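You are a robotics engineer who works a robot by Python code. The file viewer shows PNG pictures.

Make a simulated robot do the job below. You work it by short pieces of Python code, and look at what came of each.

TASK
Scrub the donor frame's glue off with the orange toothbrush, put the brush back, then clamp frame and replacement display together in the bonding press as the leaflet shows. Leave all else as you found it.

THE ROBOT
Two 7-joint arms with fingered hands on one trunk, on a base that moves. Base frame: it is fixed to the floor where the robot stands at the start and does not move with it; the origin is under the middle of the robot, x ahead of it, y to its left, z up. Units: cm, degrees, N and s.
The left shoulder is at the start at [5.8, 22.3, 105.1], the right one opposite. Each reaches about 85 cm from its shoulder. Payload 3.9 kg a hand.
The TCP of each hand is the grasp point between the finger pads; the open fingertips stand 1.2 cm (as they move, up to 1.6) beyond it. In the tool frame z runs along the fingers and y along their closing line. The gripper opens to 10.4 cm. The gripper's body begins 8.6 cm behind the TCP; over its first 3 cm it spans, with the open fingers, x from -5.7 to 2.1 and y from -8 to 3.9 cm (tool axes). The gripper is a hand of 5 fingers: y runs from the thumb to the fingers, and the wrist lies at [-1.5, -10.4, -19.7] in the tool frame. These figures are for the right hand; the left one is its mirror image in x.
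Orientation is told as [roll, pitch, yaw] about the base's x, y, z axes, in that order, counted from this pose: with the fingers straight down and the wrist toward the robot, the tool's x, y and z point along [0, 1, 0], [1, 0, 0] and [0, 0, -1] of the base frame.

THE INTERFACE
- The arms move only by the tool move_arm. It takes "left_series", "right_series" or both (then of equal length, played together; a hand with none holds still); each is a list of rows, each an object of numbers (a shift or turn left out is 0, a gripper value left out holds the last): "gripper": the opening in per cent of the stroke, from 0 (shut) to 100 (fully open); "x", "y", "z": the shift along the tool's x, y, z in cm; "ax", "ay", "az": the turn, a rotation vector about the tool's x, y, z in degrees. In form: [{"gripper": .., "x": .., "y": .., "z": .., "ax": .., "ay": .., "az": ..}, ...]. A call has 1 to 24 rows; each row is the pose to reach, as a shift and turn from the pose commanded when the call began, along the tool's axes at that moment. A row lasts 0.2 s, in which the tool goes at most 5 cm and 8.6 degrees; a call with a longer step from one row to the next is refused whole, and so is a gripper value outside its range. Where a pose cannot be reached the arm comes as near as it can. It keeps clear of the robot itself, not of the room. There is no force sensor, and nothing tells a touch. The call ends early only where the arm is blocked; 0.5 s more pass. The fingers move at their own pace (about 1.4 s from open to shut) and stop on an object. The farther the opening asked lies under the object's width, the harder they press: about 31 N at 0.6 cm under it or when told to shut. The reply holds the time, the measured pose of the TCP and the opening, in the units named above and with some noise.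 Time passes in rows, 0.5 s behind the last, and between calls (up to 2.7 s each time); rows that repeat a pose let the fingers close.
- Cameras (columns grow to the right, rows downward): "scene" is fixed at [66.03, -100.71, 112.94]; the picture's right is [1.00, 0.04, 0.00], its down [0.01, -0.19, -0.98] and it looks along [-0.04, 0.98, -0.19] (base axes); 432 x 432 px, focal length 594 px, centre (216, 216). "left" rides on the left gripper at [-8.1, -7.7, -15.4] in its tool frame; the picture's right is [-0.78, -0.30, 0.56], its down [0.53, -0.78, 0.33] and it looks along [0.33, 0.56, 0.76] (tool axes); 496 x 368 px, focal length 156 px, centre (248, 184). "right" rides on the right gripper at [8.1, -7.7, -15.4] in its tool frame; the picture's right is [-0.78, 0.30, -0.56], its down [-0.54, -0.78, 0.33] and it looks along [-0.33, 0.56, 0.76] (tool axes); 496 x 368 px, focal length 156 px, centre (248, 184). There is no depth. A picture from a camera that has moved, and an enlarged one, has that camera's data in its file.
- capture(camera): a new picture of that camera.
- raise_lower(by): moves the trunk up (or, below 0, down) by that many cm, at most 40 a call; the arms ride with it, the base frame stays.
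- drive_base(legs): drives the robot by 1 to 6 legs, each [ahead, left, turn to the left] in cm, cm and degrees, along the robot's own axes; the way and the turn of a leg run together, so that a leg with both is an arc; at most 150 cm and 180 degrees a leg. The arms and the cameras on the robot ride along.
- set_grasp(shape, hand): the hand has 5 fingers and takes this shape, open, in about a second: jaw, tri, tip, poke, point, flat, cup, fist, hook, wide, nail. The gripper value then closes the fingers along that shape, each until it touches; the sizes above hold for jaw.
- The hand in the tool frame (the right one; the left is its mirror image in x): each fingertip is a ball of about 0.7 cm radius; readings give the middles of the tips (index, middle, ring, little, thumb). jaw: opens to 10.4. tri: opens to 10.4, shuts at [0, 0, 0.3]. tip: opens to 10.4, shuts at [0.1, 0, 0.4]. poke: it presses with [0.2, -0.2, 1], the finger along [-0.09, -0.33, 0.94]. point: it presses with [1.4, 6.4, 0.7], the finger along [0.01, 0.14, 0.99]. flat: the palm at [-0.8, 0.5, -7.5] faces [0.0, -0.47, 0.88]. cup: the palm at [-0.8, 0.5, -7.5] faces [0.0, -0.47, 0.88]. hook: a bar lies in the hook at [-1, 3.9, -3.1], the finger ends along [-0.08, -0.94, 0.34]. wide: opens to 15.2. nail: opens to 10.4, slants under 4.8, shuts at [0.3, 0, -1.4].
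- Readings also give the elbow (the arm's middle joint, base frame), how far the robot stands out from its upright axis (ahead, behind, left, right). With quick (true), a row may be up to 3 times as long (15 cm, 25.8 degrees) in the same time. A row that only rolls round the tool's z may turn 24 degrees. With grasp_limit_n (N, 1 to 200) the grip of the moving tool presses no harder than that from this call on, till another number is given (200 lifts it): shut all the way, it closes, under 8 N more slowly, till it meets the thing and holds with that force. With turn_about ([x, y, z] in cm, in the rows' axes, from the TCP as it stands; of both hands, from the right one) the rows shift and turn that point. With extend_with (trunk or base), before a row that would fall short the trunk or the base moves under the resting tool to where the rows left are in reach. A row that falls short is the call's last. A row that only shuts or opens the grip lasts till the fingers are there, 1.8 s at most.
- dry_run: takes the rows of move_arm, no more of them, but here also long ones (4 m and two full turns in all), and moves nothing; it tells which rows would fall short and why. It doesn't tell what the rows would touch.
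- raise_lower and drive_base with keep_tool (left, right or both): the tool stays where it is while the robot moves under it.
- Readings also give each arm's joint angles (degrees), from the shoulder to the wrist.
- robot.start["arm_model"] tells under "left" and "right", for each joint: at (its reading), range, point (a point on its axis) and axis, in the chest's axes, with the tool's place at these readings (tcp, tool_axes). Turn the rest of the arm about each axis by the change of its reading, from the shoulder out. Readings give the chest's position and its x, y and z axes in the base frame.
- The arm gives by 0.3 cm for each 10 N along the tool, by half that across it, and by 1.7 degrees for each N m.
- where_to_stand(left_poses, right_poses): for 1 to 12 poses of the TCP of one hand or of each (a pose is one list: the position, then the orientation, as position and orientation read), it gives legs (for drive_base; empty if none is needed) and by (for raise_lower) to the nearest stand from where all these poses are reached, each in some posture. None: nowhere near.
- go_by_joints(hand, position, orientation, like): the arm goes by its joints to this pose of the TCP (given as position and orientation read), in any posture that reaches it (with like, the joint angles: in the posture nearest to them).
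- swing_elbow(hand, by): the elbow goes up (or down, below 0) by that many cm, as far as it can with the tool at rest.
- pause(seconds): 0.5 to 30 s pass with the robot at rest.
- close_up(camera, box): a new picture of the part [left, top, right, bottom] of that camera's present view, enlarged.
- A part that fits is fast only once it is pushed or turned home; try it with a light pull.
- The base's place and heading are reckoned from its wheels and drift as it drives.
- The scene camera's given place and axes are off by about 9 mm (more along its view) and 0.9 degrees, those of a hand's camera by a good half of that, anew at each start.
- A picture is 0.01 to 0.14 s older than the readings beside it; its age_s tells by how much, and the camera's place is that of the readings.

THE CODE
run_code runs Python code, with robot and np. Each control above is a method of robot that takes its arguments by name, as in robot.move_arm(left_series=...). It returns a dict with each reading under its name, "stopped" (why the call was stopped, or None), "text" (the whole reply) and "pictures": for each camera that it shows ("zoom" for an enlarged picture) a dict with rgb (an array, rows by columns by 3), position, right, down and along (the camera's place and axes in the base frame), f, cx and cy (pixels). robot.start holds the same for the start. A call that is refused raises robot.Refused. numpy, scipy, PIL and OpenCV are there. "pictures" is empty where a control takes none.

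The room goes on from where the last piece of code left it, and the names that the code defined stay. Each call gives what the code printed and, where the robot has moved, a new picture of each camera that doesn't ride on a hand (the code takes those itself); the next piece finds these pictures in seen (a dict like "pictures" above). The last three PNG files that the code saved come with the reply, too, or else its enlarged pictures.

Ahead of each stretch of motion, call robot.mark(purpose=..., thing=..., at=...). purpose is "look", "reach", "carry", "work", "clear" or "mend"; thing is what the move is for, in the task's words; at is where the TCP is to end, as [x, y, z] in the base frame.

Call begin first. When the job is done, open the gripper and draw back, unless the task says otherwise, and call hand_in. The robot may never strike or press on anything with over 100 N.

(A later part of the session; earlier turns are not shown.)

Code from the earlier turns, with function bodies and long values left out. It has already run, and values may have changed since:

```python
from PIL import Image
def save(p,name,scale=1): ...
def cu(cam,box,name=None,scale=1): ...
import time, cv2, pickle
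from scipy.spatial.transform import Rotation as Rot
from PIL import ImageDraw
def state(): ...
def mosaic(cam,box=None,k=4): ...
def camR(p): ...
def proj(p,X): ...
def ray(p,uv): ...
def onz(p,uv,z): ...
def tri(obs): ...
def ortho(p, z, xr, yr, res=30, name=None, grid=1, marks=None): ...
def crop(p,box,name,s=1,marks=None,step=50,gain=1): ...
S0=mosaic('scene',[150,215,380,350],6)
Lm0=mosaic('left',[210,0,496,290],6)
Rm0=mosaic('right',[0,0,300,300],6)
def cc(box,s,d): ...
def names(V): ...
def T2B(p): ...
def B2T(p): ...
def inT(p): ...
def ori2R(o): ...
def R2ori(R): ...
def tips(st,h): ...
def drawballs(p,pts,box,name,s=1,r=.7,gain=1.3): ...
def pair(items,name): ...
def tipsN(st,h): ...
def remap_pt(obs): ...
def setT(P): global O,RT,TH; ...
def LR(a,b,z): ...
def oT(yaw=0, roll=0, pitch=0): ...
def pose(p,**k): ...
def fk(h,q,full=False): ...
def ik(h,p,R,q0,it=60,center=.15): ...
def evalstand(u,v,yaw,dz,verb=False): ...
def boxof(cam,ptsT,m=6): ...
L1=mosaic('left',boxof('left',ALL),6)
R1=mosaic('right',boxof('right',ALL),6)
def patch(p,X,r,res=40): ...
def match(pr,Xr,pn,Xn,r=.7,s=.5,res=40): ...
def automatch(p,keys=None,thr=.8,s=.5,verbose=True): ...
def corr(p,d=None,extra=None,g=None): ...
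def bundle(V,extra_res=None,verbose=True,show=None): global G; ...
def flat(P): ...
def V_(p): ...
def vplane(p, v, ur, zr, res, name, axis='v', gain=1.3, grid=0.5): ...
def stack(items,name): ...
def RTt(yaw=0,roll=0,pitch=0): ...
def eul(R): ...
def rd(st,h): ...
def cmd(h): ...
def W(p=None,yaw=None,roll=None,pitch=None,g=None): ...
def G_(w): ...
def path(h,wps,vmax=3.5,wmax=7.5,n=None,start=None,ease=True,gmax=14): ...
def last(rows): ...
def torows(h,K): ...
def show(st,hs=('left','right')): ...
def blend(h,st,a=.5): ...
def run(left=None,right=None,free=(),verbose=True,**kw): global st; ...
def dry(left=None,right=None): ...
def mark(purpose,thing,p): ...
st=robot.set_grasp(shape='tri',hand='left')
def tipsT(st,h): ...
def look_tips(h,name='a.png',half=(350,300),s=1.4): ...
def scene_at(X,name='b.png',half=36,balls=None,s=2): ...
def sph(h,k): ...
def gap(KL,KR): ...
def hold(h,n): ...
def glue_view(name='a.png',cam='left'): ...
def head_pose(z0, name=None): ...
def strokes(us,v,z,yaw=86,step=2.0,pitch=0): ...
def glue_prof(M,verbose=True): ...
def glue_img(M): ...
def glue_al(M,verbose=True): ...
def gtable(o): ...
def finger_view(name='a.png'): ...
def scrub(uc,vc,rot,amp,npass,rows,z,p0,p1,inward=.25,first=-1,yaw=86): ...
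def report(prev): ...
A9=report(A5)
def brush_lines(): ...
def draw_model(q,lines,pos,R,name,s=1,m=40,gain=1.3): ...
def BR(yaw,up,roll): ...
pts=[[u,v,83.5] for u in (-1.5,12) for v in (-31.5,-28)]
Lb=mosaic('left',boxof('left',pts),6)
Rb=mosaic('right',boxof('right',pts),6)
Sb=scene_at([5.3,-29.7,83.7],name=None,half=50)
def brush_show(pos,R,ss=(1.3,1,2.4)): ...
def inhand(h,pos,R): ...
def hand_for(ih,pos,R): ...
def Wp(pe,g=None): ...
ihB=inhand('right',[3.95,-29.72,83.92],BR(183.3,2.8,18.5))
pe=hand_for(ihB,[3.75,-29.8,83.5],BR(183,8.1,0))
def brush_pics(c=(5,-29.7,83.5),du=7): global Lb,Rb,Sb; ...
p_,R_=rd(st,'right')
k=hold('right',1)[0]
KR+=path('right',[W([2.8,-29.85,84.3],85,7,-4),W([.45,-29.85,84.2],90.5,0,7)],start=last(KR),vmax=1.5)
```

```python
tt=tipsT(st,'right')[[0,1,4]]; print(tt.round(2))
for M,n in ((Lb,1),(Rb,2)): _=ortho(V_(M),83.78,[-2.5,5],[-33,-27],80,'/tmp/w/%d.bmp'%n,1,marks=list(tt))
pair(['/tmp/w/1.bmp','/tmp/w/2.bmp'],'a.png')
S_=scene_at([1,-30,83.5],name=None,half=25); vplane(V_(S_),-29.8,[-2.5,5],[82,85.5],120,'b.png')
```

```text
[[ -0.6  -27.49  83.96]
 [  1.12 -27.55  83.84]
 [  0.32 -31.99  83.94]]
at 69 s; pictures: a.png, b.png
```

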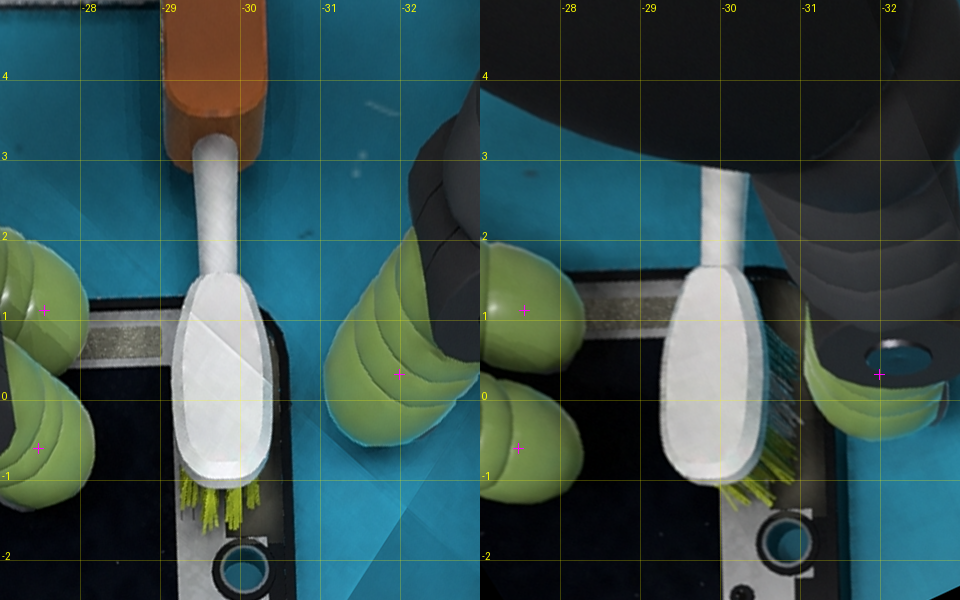

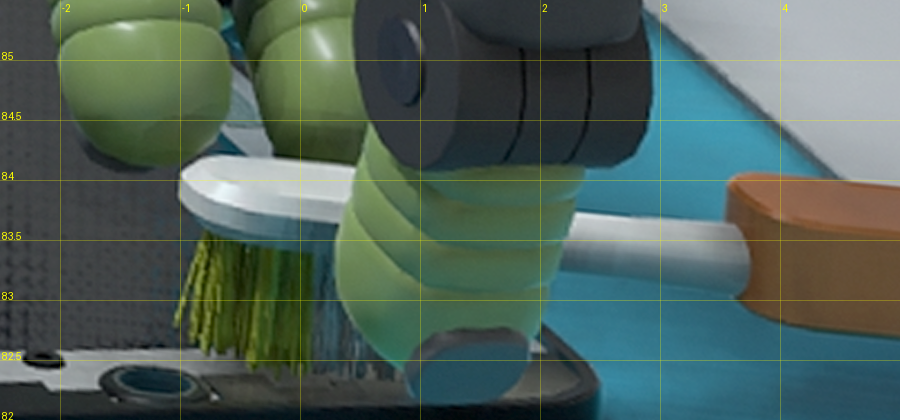

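```python
mark('reach','orange toothbrush',[.4,-29.65,84.05])
k=hold('right',1)[0]; k[2]-=.22; k[0]+=.05
KR=[np.r_[k[:6],G_(2.4)],np.r_[k[:6],G_(2.0)],np.r_[k[:6],G_(.7)]]
run(right=KR,grasp_limit_n=28); print(st['right_fingertips']); print(tipsT(st,'right')[[0,1,4]].round(2))
brush_pics(); brush_show([3.5,-29.8,83.5],BR(181.5,7,0))
```

```text
rows 3 t 70.4
right T [  0.45 -29.75  84.12] ypr [90.2  0.3  6.6] | err [-0.05  0.1   0.14] [-0.3  0.3 -0.4] w 1.42 q [89, 51, -77, 87, 117, -78, -55]
[[0.72, 1.4, 0.35], [-1.11, 1.15, 0.25], [-2.58, -0.56, -6.31], [-3.56, -0.69, -6.72], [0.07, -0.77, -0.02]]
[[ -0.31 -28.35  83.86]
 [  1.52 -28.59  83.75]
 [  0.39 -30.52  84.14]]
at 70 s; pictures: scene, a.png, b.png, c.png
```

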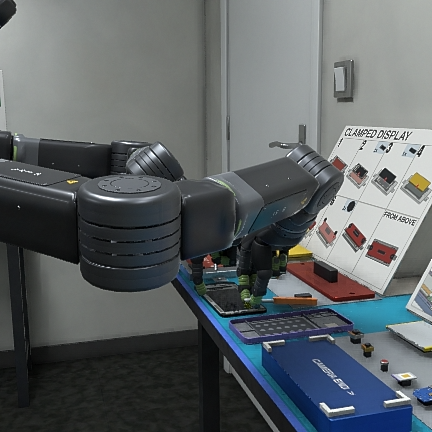

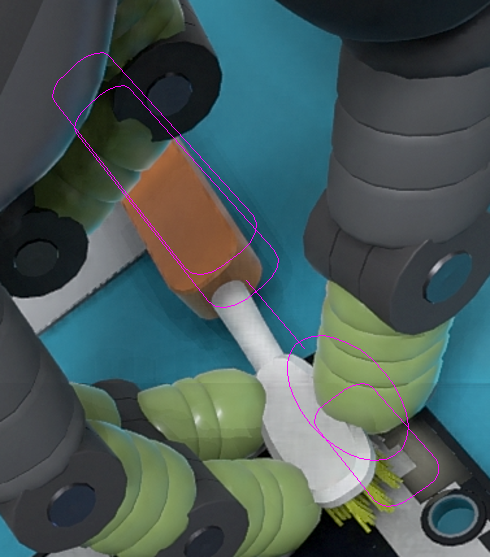

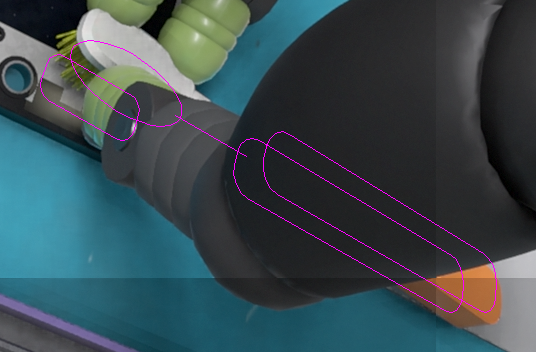

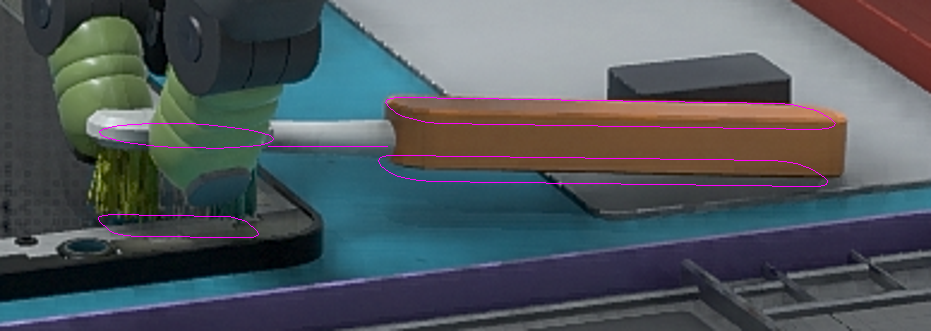

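```python
brush_show([3.55,-29.68,83.72],BR(175,7.3,9))
```

```text
at 70 s; pictures: a.png, b.png, c.png
```

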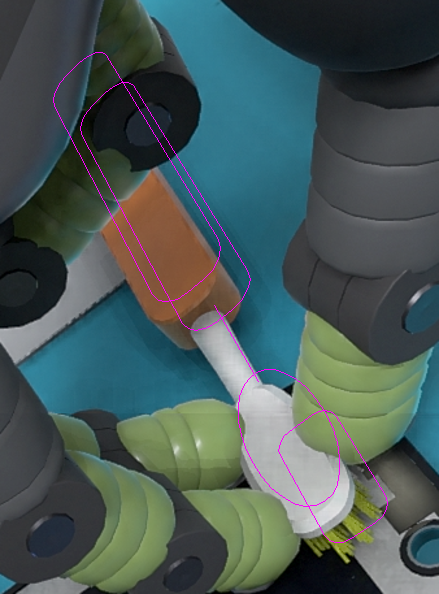

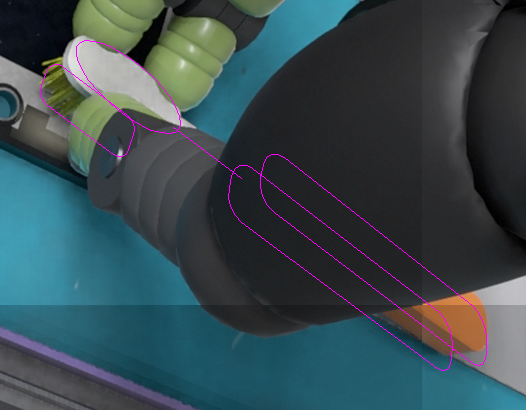

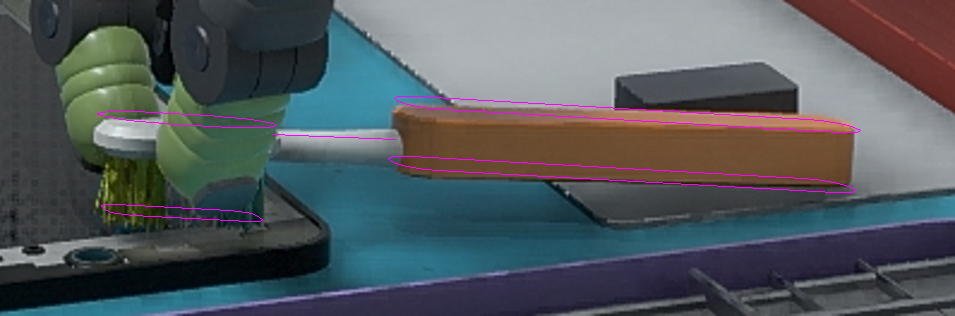

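```python
ihB=inhand('right',[3.5,-29.6,83.57],BR(175.5,5.8,9))
def bpose(u,v,z,yaw=182,up=0,roll=0):
    R=BR(yaw,up,roll); return hand_for(ihB,np.array([u,v,z])-R@np.array([3.18,0,-1.38]),R)
def brow(u,v,z,g=G_(.7),**k): p,e=bpose(u,v,z,**k); return np.r_[p,e,g]
def scrub2(uc,vc,amp,npass,rows,z,first=-1,rot=2.,inward=.1,**k):
    K=[]
    for i in range(1,npass*rows+1):
        x=-first*np.cos(np.pi*i/rows); K.append(brow(uc+amp*x,vc+np.radians(rot)*amp*x+inward*x**4,z,**k))
    return K
k0=brow(.6,-29.95,82.3); print(k0)
KR=path('right',[W(k0[:3]+[0,0,.05],*k0[3:6])],wmax=5)+scrub2(-1.45,-30.08,2.25,4,4,82.25)
print(gap(hold('left',1),KR))
mark('work','glue on the donor frame',KR[-1][:3])
run(right=KR); print(st['right_fingertips']); show(st,['left'])
A10=report(A9)
R8=look_tips('right','c.png')
```

```text
[  0.72802315 -30.36691519  83.8576437   96.84903882   8.72333096   1.11929155   6.73076923]
[1.6 1.9 2.2 2.4 2.5 3.1 3.2 3.  3.2 3.1 2.5 2.3 2.5 3.1 3.2 3.  3.2 3.1 2.5 2.3]
rows 20 t 74.9
right T [  0.75 -30.21  83.91] ypr [96.9  8.6  1.1] | err [-0.17  0.11  0.1 ] [ 0.  -0.1  0. ] w 1.34 q [84, 53, -72, 86, 122, -76, -69]
[[0.8, 1.3, 0.31], [-0.8, 1.21, 0.29], [-2.47, -0.4, -6.56], [-3.66, -0.58, -7.0], [0.08, -0.82, 0.02]]
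left T [ -1.79 -20.42  83.47] ypr [-0.6 -0.2 -0.2] | err [ 0.18 -0.02  0.57] [ 0.1 -0.2 -0.8] w 5.93 q [94, 2, -87, 98, 47, -95, 92]
shift u,v [-0.12 -0.37] rot 1.9
[ 68 112 110 159  25  20 135  22  31  64  98 195 178 168 158 158]
[ 42  98  91  72  23  20  18  28  47  70  59 191 180 167  90 137]
[ 32  53  49  40  23  20  14   9  17  53  44  83 149  97 107 105]
[ 25  28  25  24  22  18  14  11  12  22  18   8  42 101 115 109]
at 75 s; pictures: scene, a.png, b.png, c.png
```

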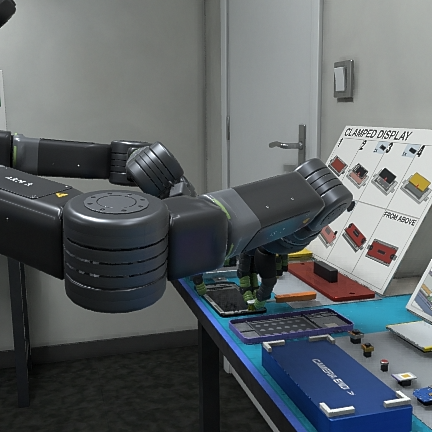

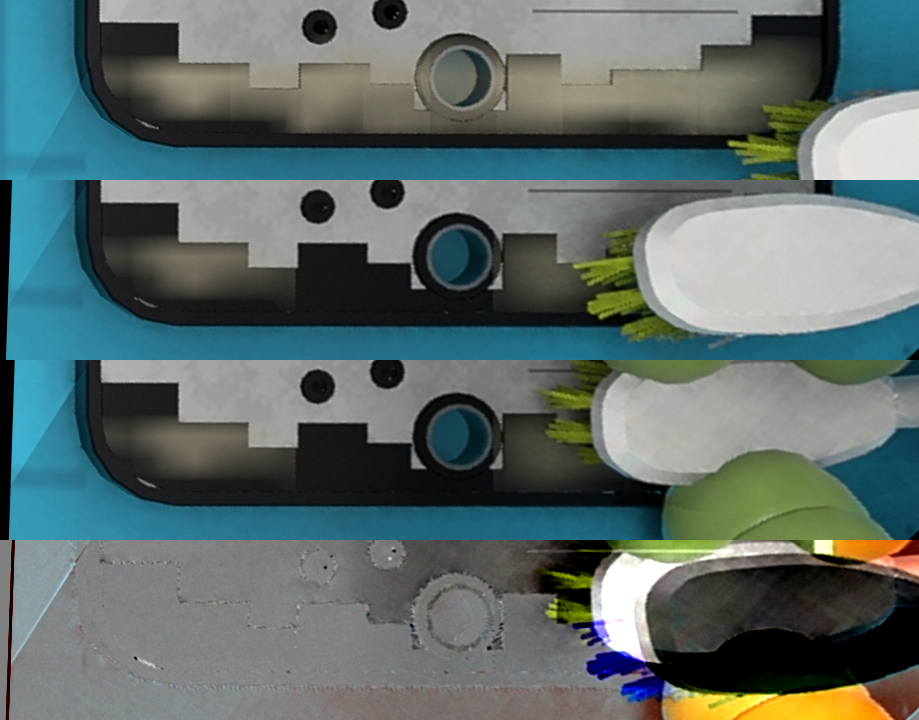

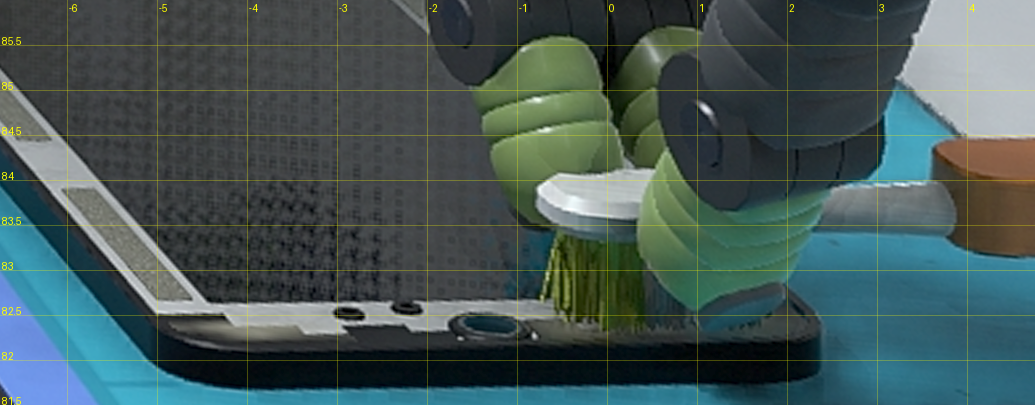

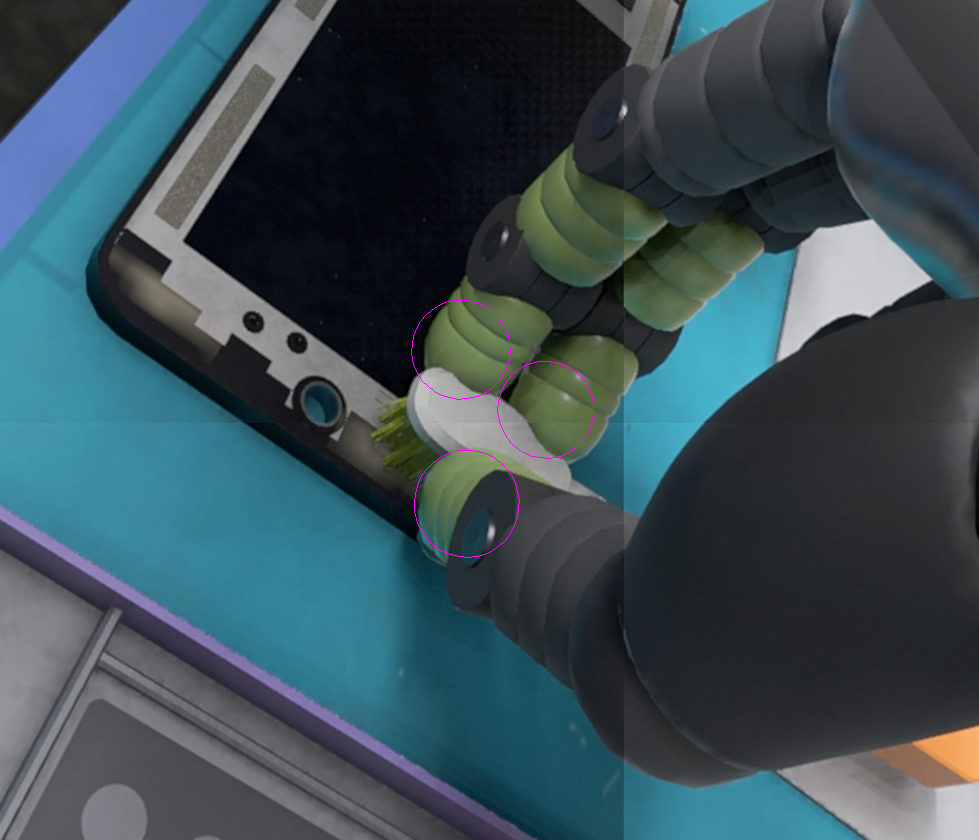

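```python
KR=scrub2(-1.45,-30.53,2.25,4,4,82.12,inward=.05)
mark('work','glue on the donor frame',KR[-1][:3])
run(right=KR); print(st['right_fingertips']); show(st,['left'])
A11=report(A10)
R8=look_tips('right','c.png')
```

```text
rows 16 t 78.5
right T [  0.83 -30.75  83.81] ypr [96.8  8.8  1.2] | err [-0.1   0.07  0.13] [-0.   0.1  0.1] w 1.38 q [84, 54, -72, 85, 123, -76, -70]
[[0.8, 1.3, 0.31], [-0.7, 1.16, 0.23], [-2.47, -0.4, -6.56], [-3.66, -0.58, -7.0], [0.25, -0.85, 0.14]]
left T [ -1.83 -20.47  83.48] ypr [-0.8 -0.4 -0.2] | err [ 0.14 -0.07  0.58] [-0.1 -0.4 -0.8] w 5.87 q [94, 2, -87, 98, 47, -95, 92]
shift u,v [ 0.14 -0.69] rot 3.5
[ 58  93  91 161  27  17 129  25  20  89 185 177 165 151 134  81]
[ 40  83  78  61  23  18  13  31  31  69 201 178 172 164 150 144]
[ 30  49  46  38  22  18  13  11  10  31 200 183 176 166 158 154]
[ 29  27  25  23  22  17  12  10  10  18 197 185 175 162 164 164]
at 78 s; pictures: scene, a.png, b.png, c.png
```

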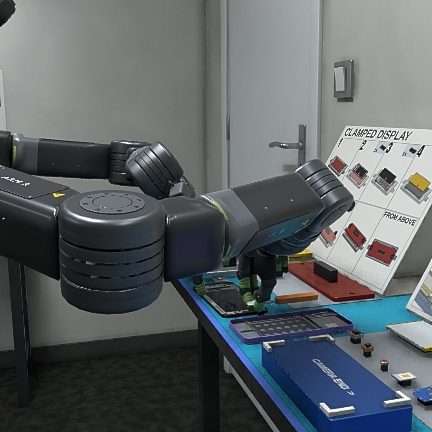

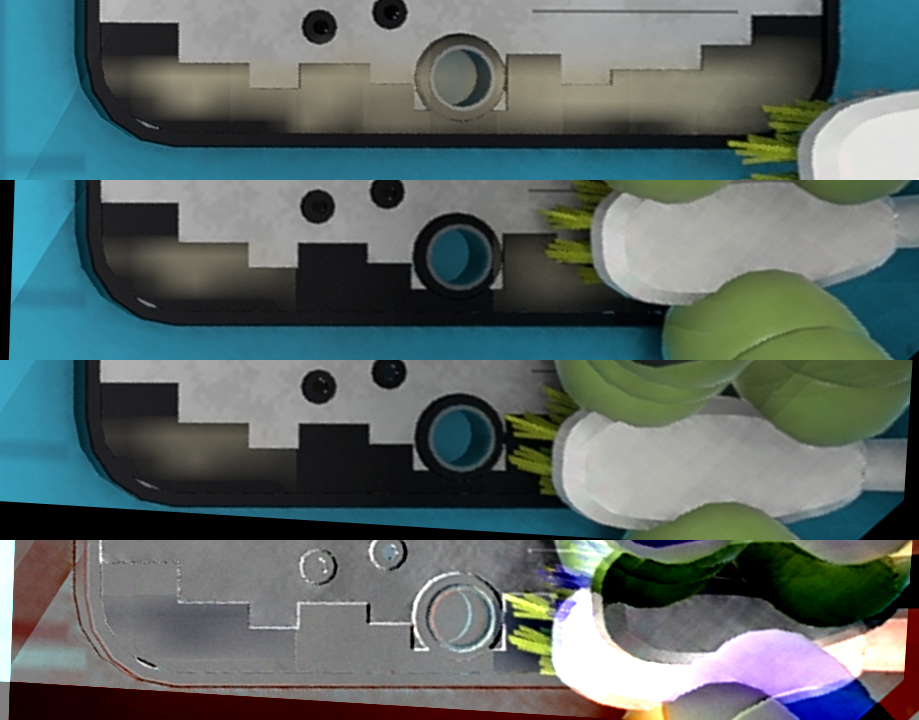

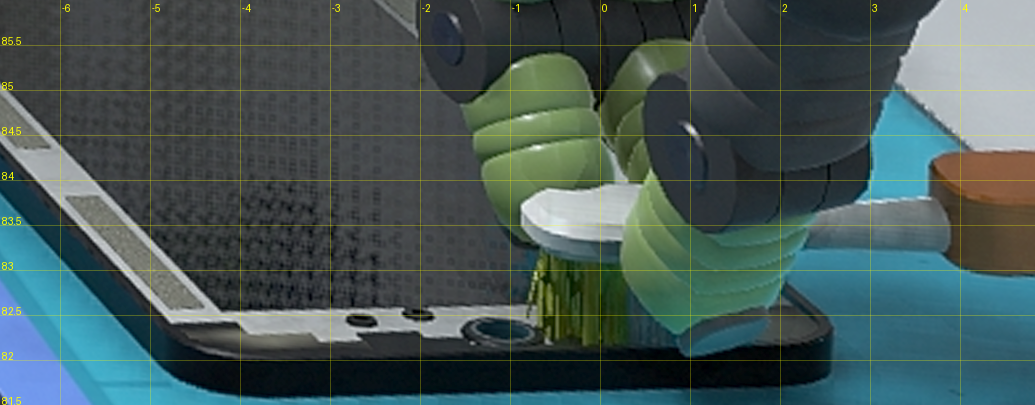

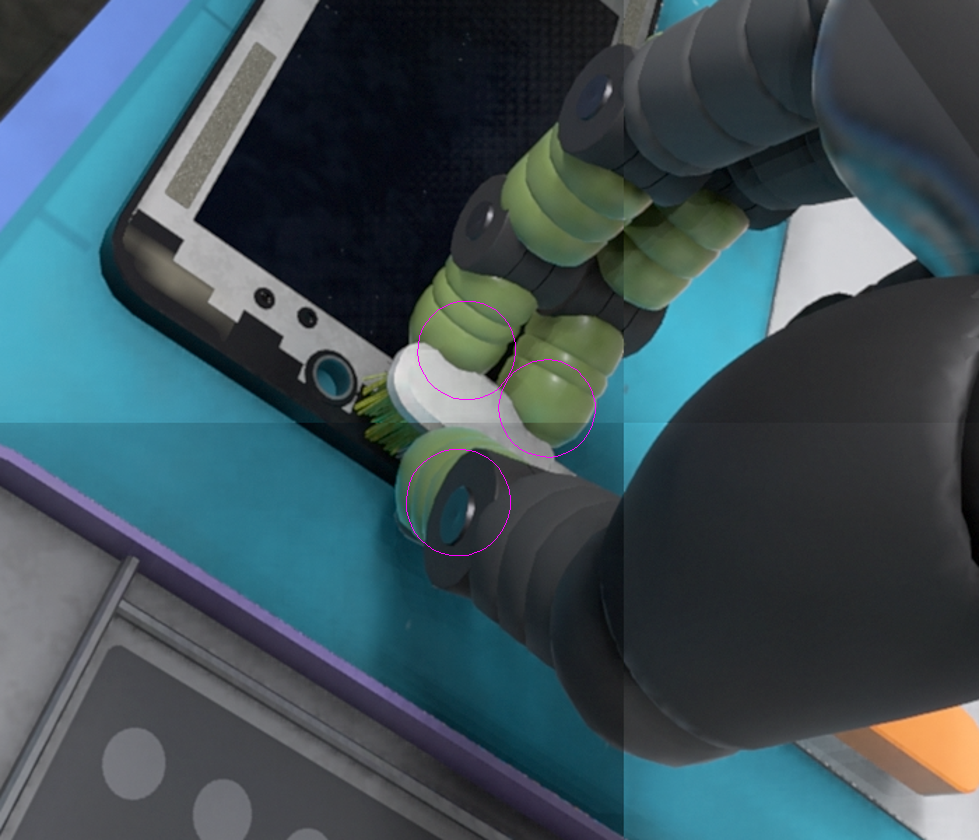

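```python
KR=scrub2(-1.22,-30.55,2.25,5,4,82.1,inward=.05,rot=3.5,yaw=183.5)
k=hold('left',1)[0]; k[2]-=.15
mark('work','glue on the donor frame',KR[-1][:3])
run(right=KR,left=[k]*len(KR)); print(st['right_fingertips'])
def report2():
    M=glue_view('/tmp/w/g1.bmp'); Mr=glue_view('/tmp/w/g2.bmp','right')
    S6=scene_at([-1.3,-30.5,82.8],name=None,half=34)
    _=ortho(V_(M),82.47,[-6,3.2],[-32,-28],100); a=np.rot90(_,-1); _=ortho(V_(Mr),82.47,[-6,3.2],[-32,-28],100); b=np.rot90(_,-1)
    I=Image.fromarray(np.clip(255*(np.vstack([a,b])/255.)**(1/1.4),0,255).astype(np.uint8)); d=ImageDraw.Draw(I,'RGBA')
    for u in range(-5,4): d.line([(u+6)*100,0,(u+6)*100,800],fill=(255,255,0,50)); d.text(((u+6)*100+2,2),str(u),fill='yellow')
    for o in (0,400):
        for v in (-29,-30,-31): d.line([0,o+(-28-v)*100,920,o+(-28-v)*100],fill=(255,255,0,50)); d.text((2,o+(-28-v)*100),str(v),fill='yellow')
    I.save('a.png'); vplane(V_(S6),-30.5,[-6,4],[81.5,85],100,'b.png',gain=1.6); return M
M12=report2()
```

```text
rows 20 t 82.8
left T [ -1.77 -20.52  83.44] ypr [-0.8 -0.4 -0.2] | err [ 0.2  -0.12  0.69] [-0.1 -0.4 -0.8] w 5.86 q [94, 1, -87, 98, 47, -95, 92]
right T [ -3.5  -30.87  83.81] ypr [98.1  8.9  1. ] | err [-0.16  0.18  0.15] [-0.2  0.2 -0.4] w 1.26 q [82, 60, -72, 96, 123, -74, -68]
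[[0.9, 1.13, 0.24], [-0.86, 1.19, 0.17], [-2.47, -0.4, -6.56], [-3.66, -0.58, -7.0], [0.01, -0.79, 0.07]]
at 83 s; pictures: scene, a.png, b.png
```

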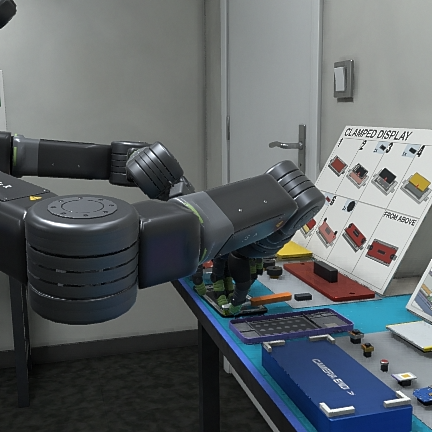

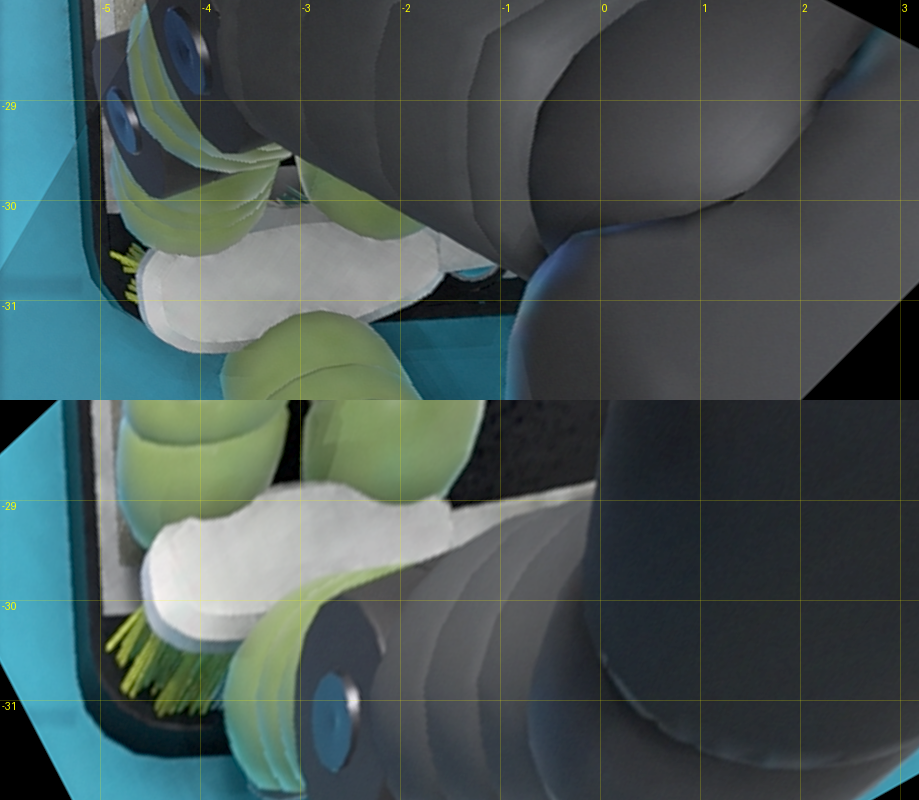

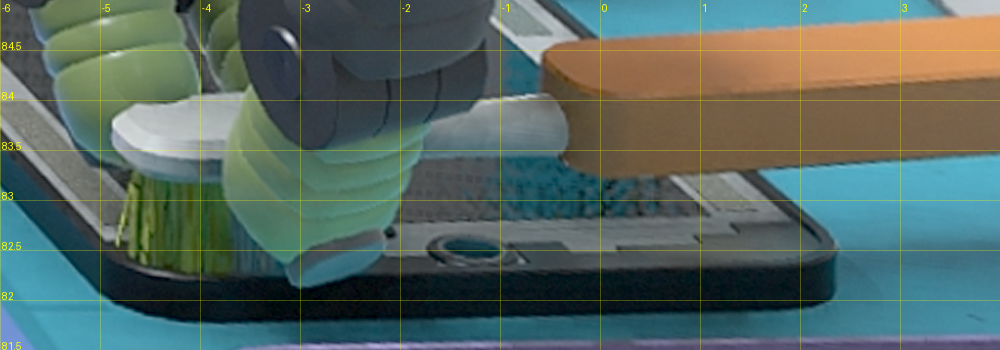

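```python
S_=scene_at([.8,-30.4,82.5],name=None,half=14)
im=ortho(V_(S_),82.47,[-1.5,3],[-31.6,-29],200); im=np.rot90(im,-1)
Image.fromarray(np.clip(255*(im/255.)**(1/1.3)*1.5,0,255).astype(np.uint8)).save('a.png')
Image.fromarray(np.clip(S_['rgb']*1.6,0,255).astype(np.uint8)).resize((864,864),Image.BICUBIC).save('b.png')
```

```text
at 83 s; pictures: a.png, b.png
```

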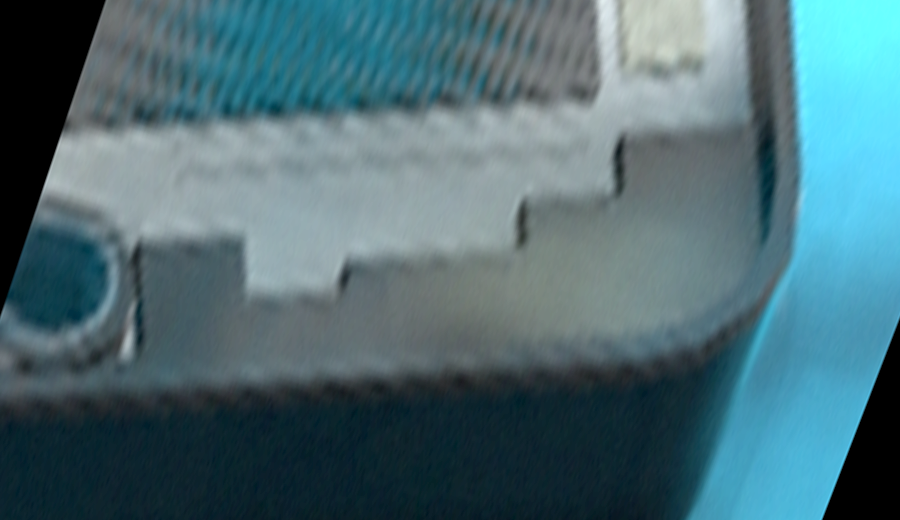

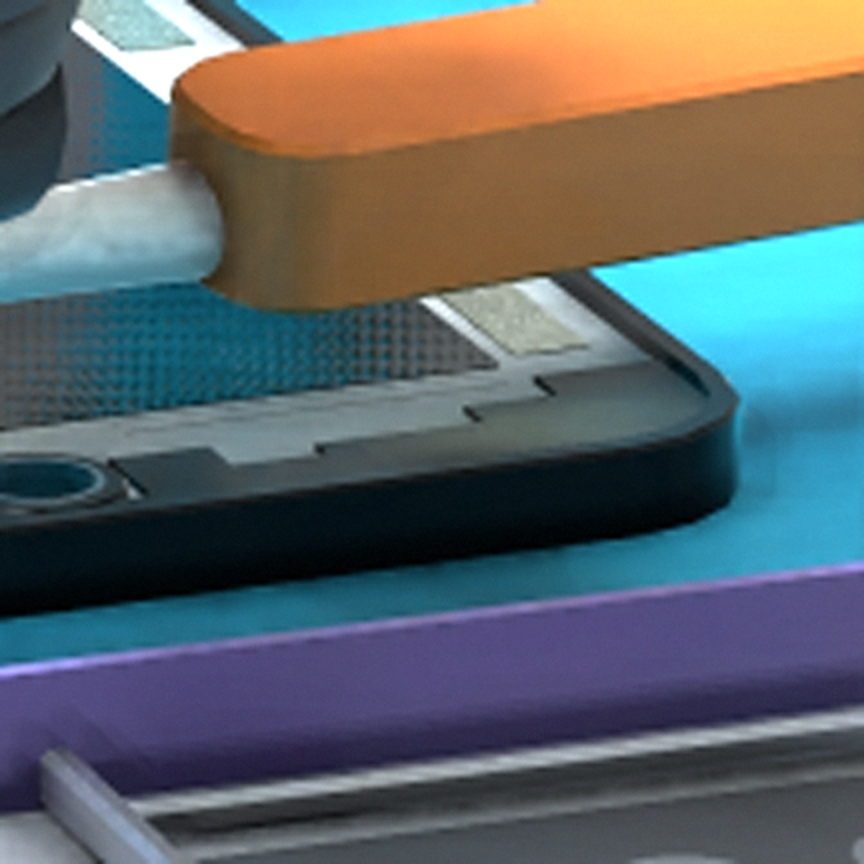

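```python
brush_pics(c=(1,-30,83.5)); brush_show([-.46,-30.04,83.8],BR(190.3,0,-3))
```

```text
at 83 s; pictures: a.png, b.png, c.png
```

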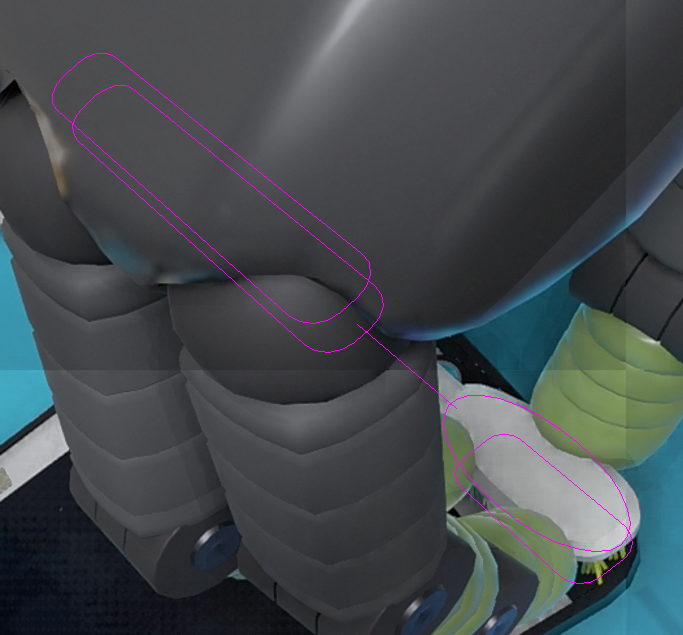

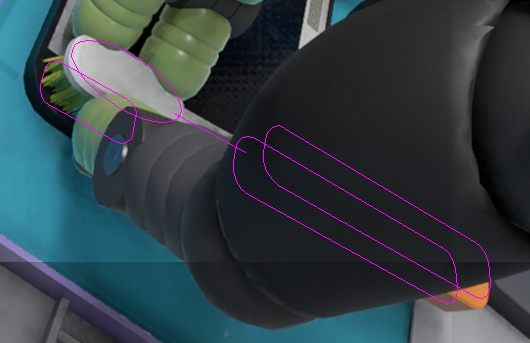

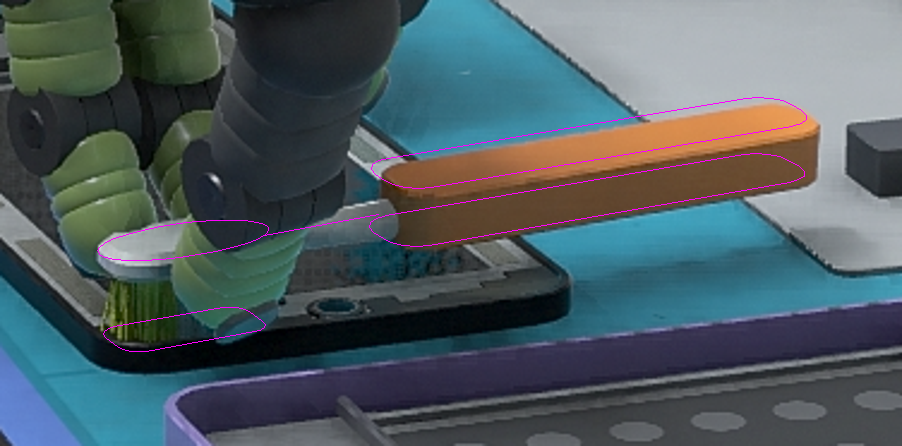

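```python
ihB=inhand('right',[-.42,-30.12,83.8],BR(189.5,0,-3))
kw=dict(yaw=182.5,up=.5,roll=-1)
KR=[brow(-3.0,-30.66,82.22,yaw=187,roll=-2),brow(-1.6,-30.62,82.22,yaw=184,roll=-1),brow(.2,-30.55,82.22,**kw),brow(1.15,-30.48,82.22,**kw)]+scrub2(-.3,-30.57,1.45,6,3,82.22,inward=.02,rot=2.8,**kw)
mark('work','glue on the donor frame',KR[-1][:3])
run(right=KR); print(st['right_fingertips']); show(st,['left'])
M13=report2()
```

```text
rows 22 t 87.5
right T [  0.84 -30.57  83.74] ypr [91.   7.2  0.3] | err [-0.35  0.16  0.12] [-0.   0.3  0. ] w 1.26 q [85, 55, -74, 88, 120, -72, -64]
[[0.92, 1.24, 0.4], [-0.9, 1.15, 0.16], [-2.47, -0.4, -6.56], [-3.66, -0.58, -7.0], [0.15, -0.77, 0.1]]
left T [ -1.79 -20.52  83.44] ypr [-0.8 -0.4 -0.3] | err [ 0.18 -0.12  0.69] [-0.1 -0.4 -0.9] w 5.87 q [93, 2, -87, 97, 47, -95, 92]
at 88 s; pictures: scene, a.png, b.png
```

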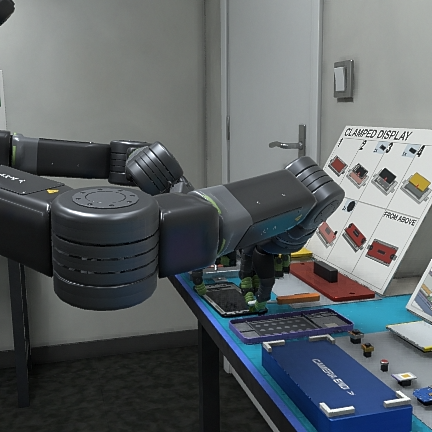

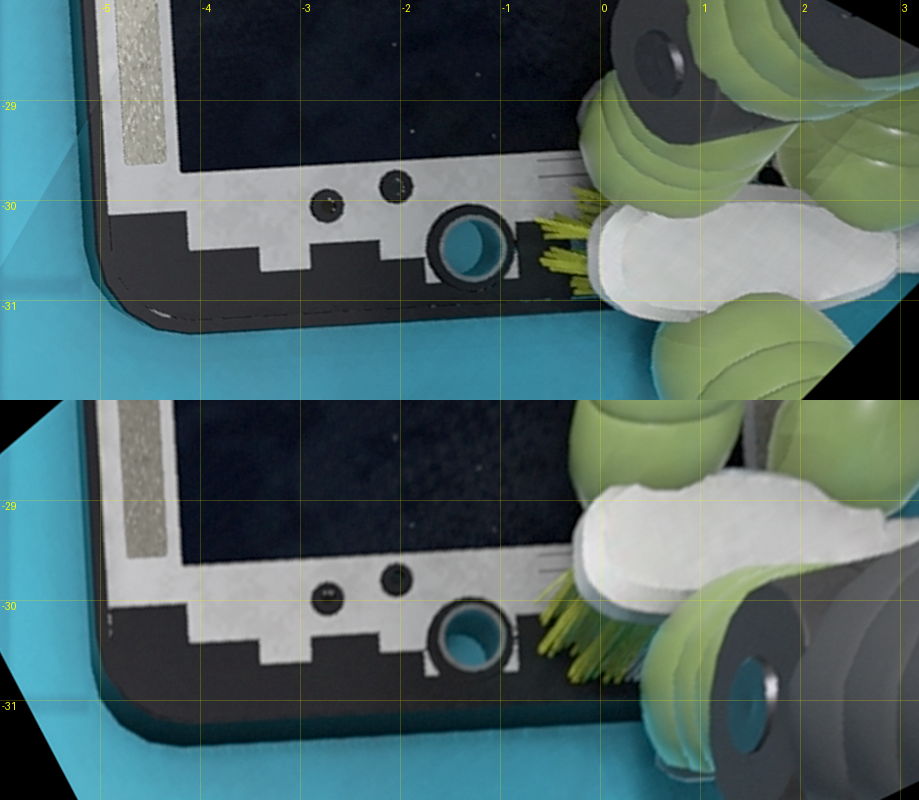

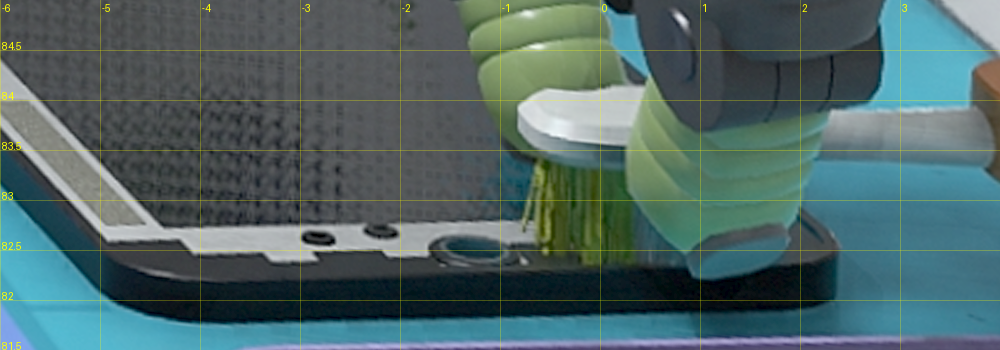

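```python
c=cmd('right')[0]
KR=path('right',[W(c+[.3,0,1.2]),W(c+[3.5,0,2.8])],vmax=2)
mark('carry','orange toothbrush',KR[-1][:3])
run(right=KR); print(st['right_fingertips'])
M14=report2()
```

```text
rows 4 t 88.7
right T [  4.63 -30.63  86.24] ypr [91.   7.2  0.2] | err [-0.07  0.11 -0.18] [-0.1  0.3 -0.1] w 1.25 q [88, 49, -72, 78, 120, -77, -65]
[[0.92, 1.24, 0.4], [-0.9, 1.15, 0.16], [-2.47, -0.4, -6.56], [-3.66, -0.58, -7.0], [0.15, -0.77, 0.1]]
at 89 s; pictures: scene, a.png, b.png
```

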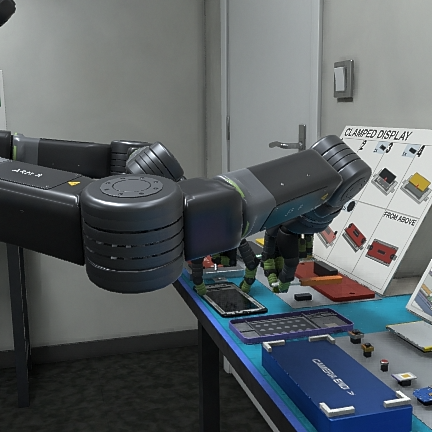

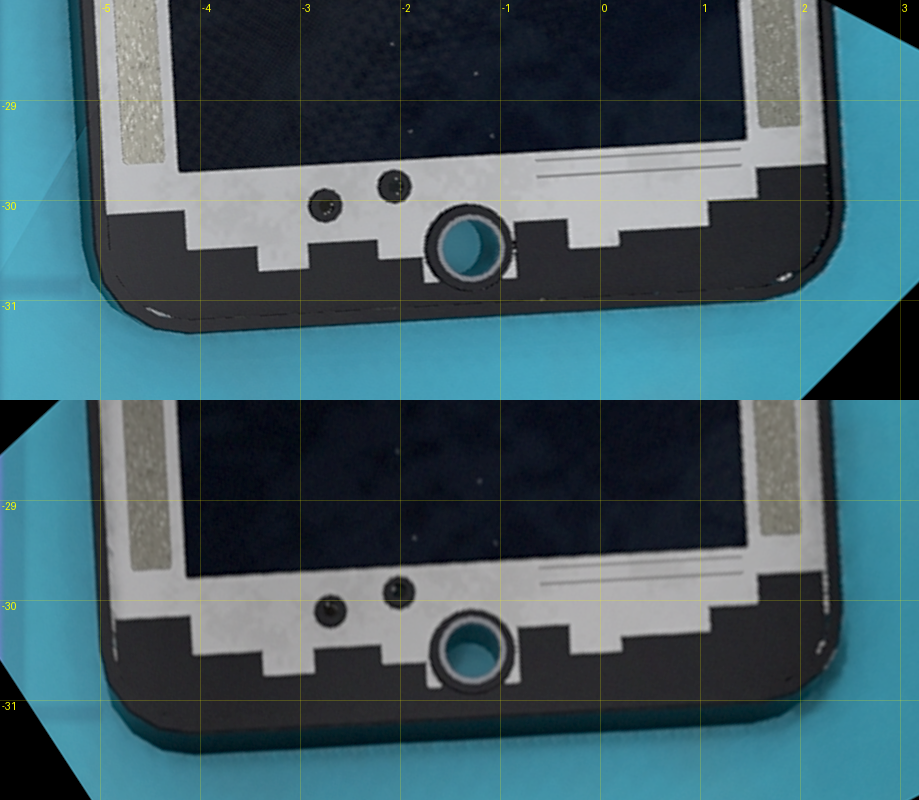

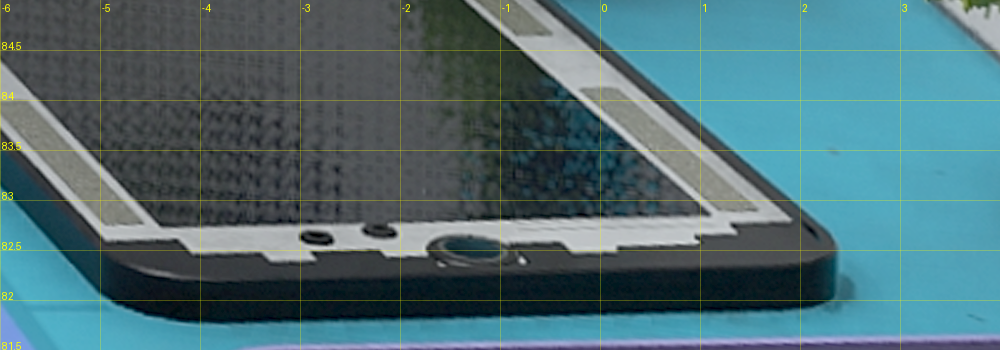

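```python
Lt,Rt,St=V_(Lm0),V_(Rm0),V_(S0)
def prof(q,z,a,b,n=200,wd=.3):
    a=np.array(a,float);b=np.array(b,float); t=np.linspace(0,1,n)[:,None]; d=(b-a)/np.linalg.norm(b-a); nn=np.array([-d[1],d[0]])
    out=0
    for o in np.linspace(-wd,wd,7):
        X=np.c_[a+(b-a)*t+nn*o,np.full(n,z)]; uv=(proj(q,X)-.5).astype(np.float32)
        out=out+cv2.remap(q['rgb'],uv[None,:,0],uv[None,:,1],cv2.INTER_LINEAR)[0].astype(float)/7
    return (a+(b-a)*t),out
q=V_(R1)
_=ortho(q,82.45,[-6,3],[-17,-13.5],110,'/tmp/w/1.bmp',.5); _=ortho(q,82.45,[-6,3],[-31.3,-27.8],110,'/tmp/w/2.bmp',.5); _=ortho(Lt,82.45,[-6,3],[-17,-13.5],110,'/tmp/w/3.bmp',.5)
pair(['/tmp/w/%d.bmp'%i for i in (1,2,3)],'a.png')
q1=V_(L1)
_=ortho(q1,83.97,[-5,5],[5.3,9.3],95,'/tmp/w/1.bmp',.5); _=ortho(Lt,83.97,[-5,5],[-9.3,-5.3],95,'/tmp/w/2.bmp',.5); _=ortho(q,83.97,[-5,5],[-9.3,-5.3],95,'/tmp/w/3.bmp',.5)
pair(['/tmp/w/%d.bmp'%i for i in (1,2,3)],'b.png')
```

```text
at 89 s; pictures: a.png, b.png
```

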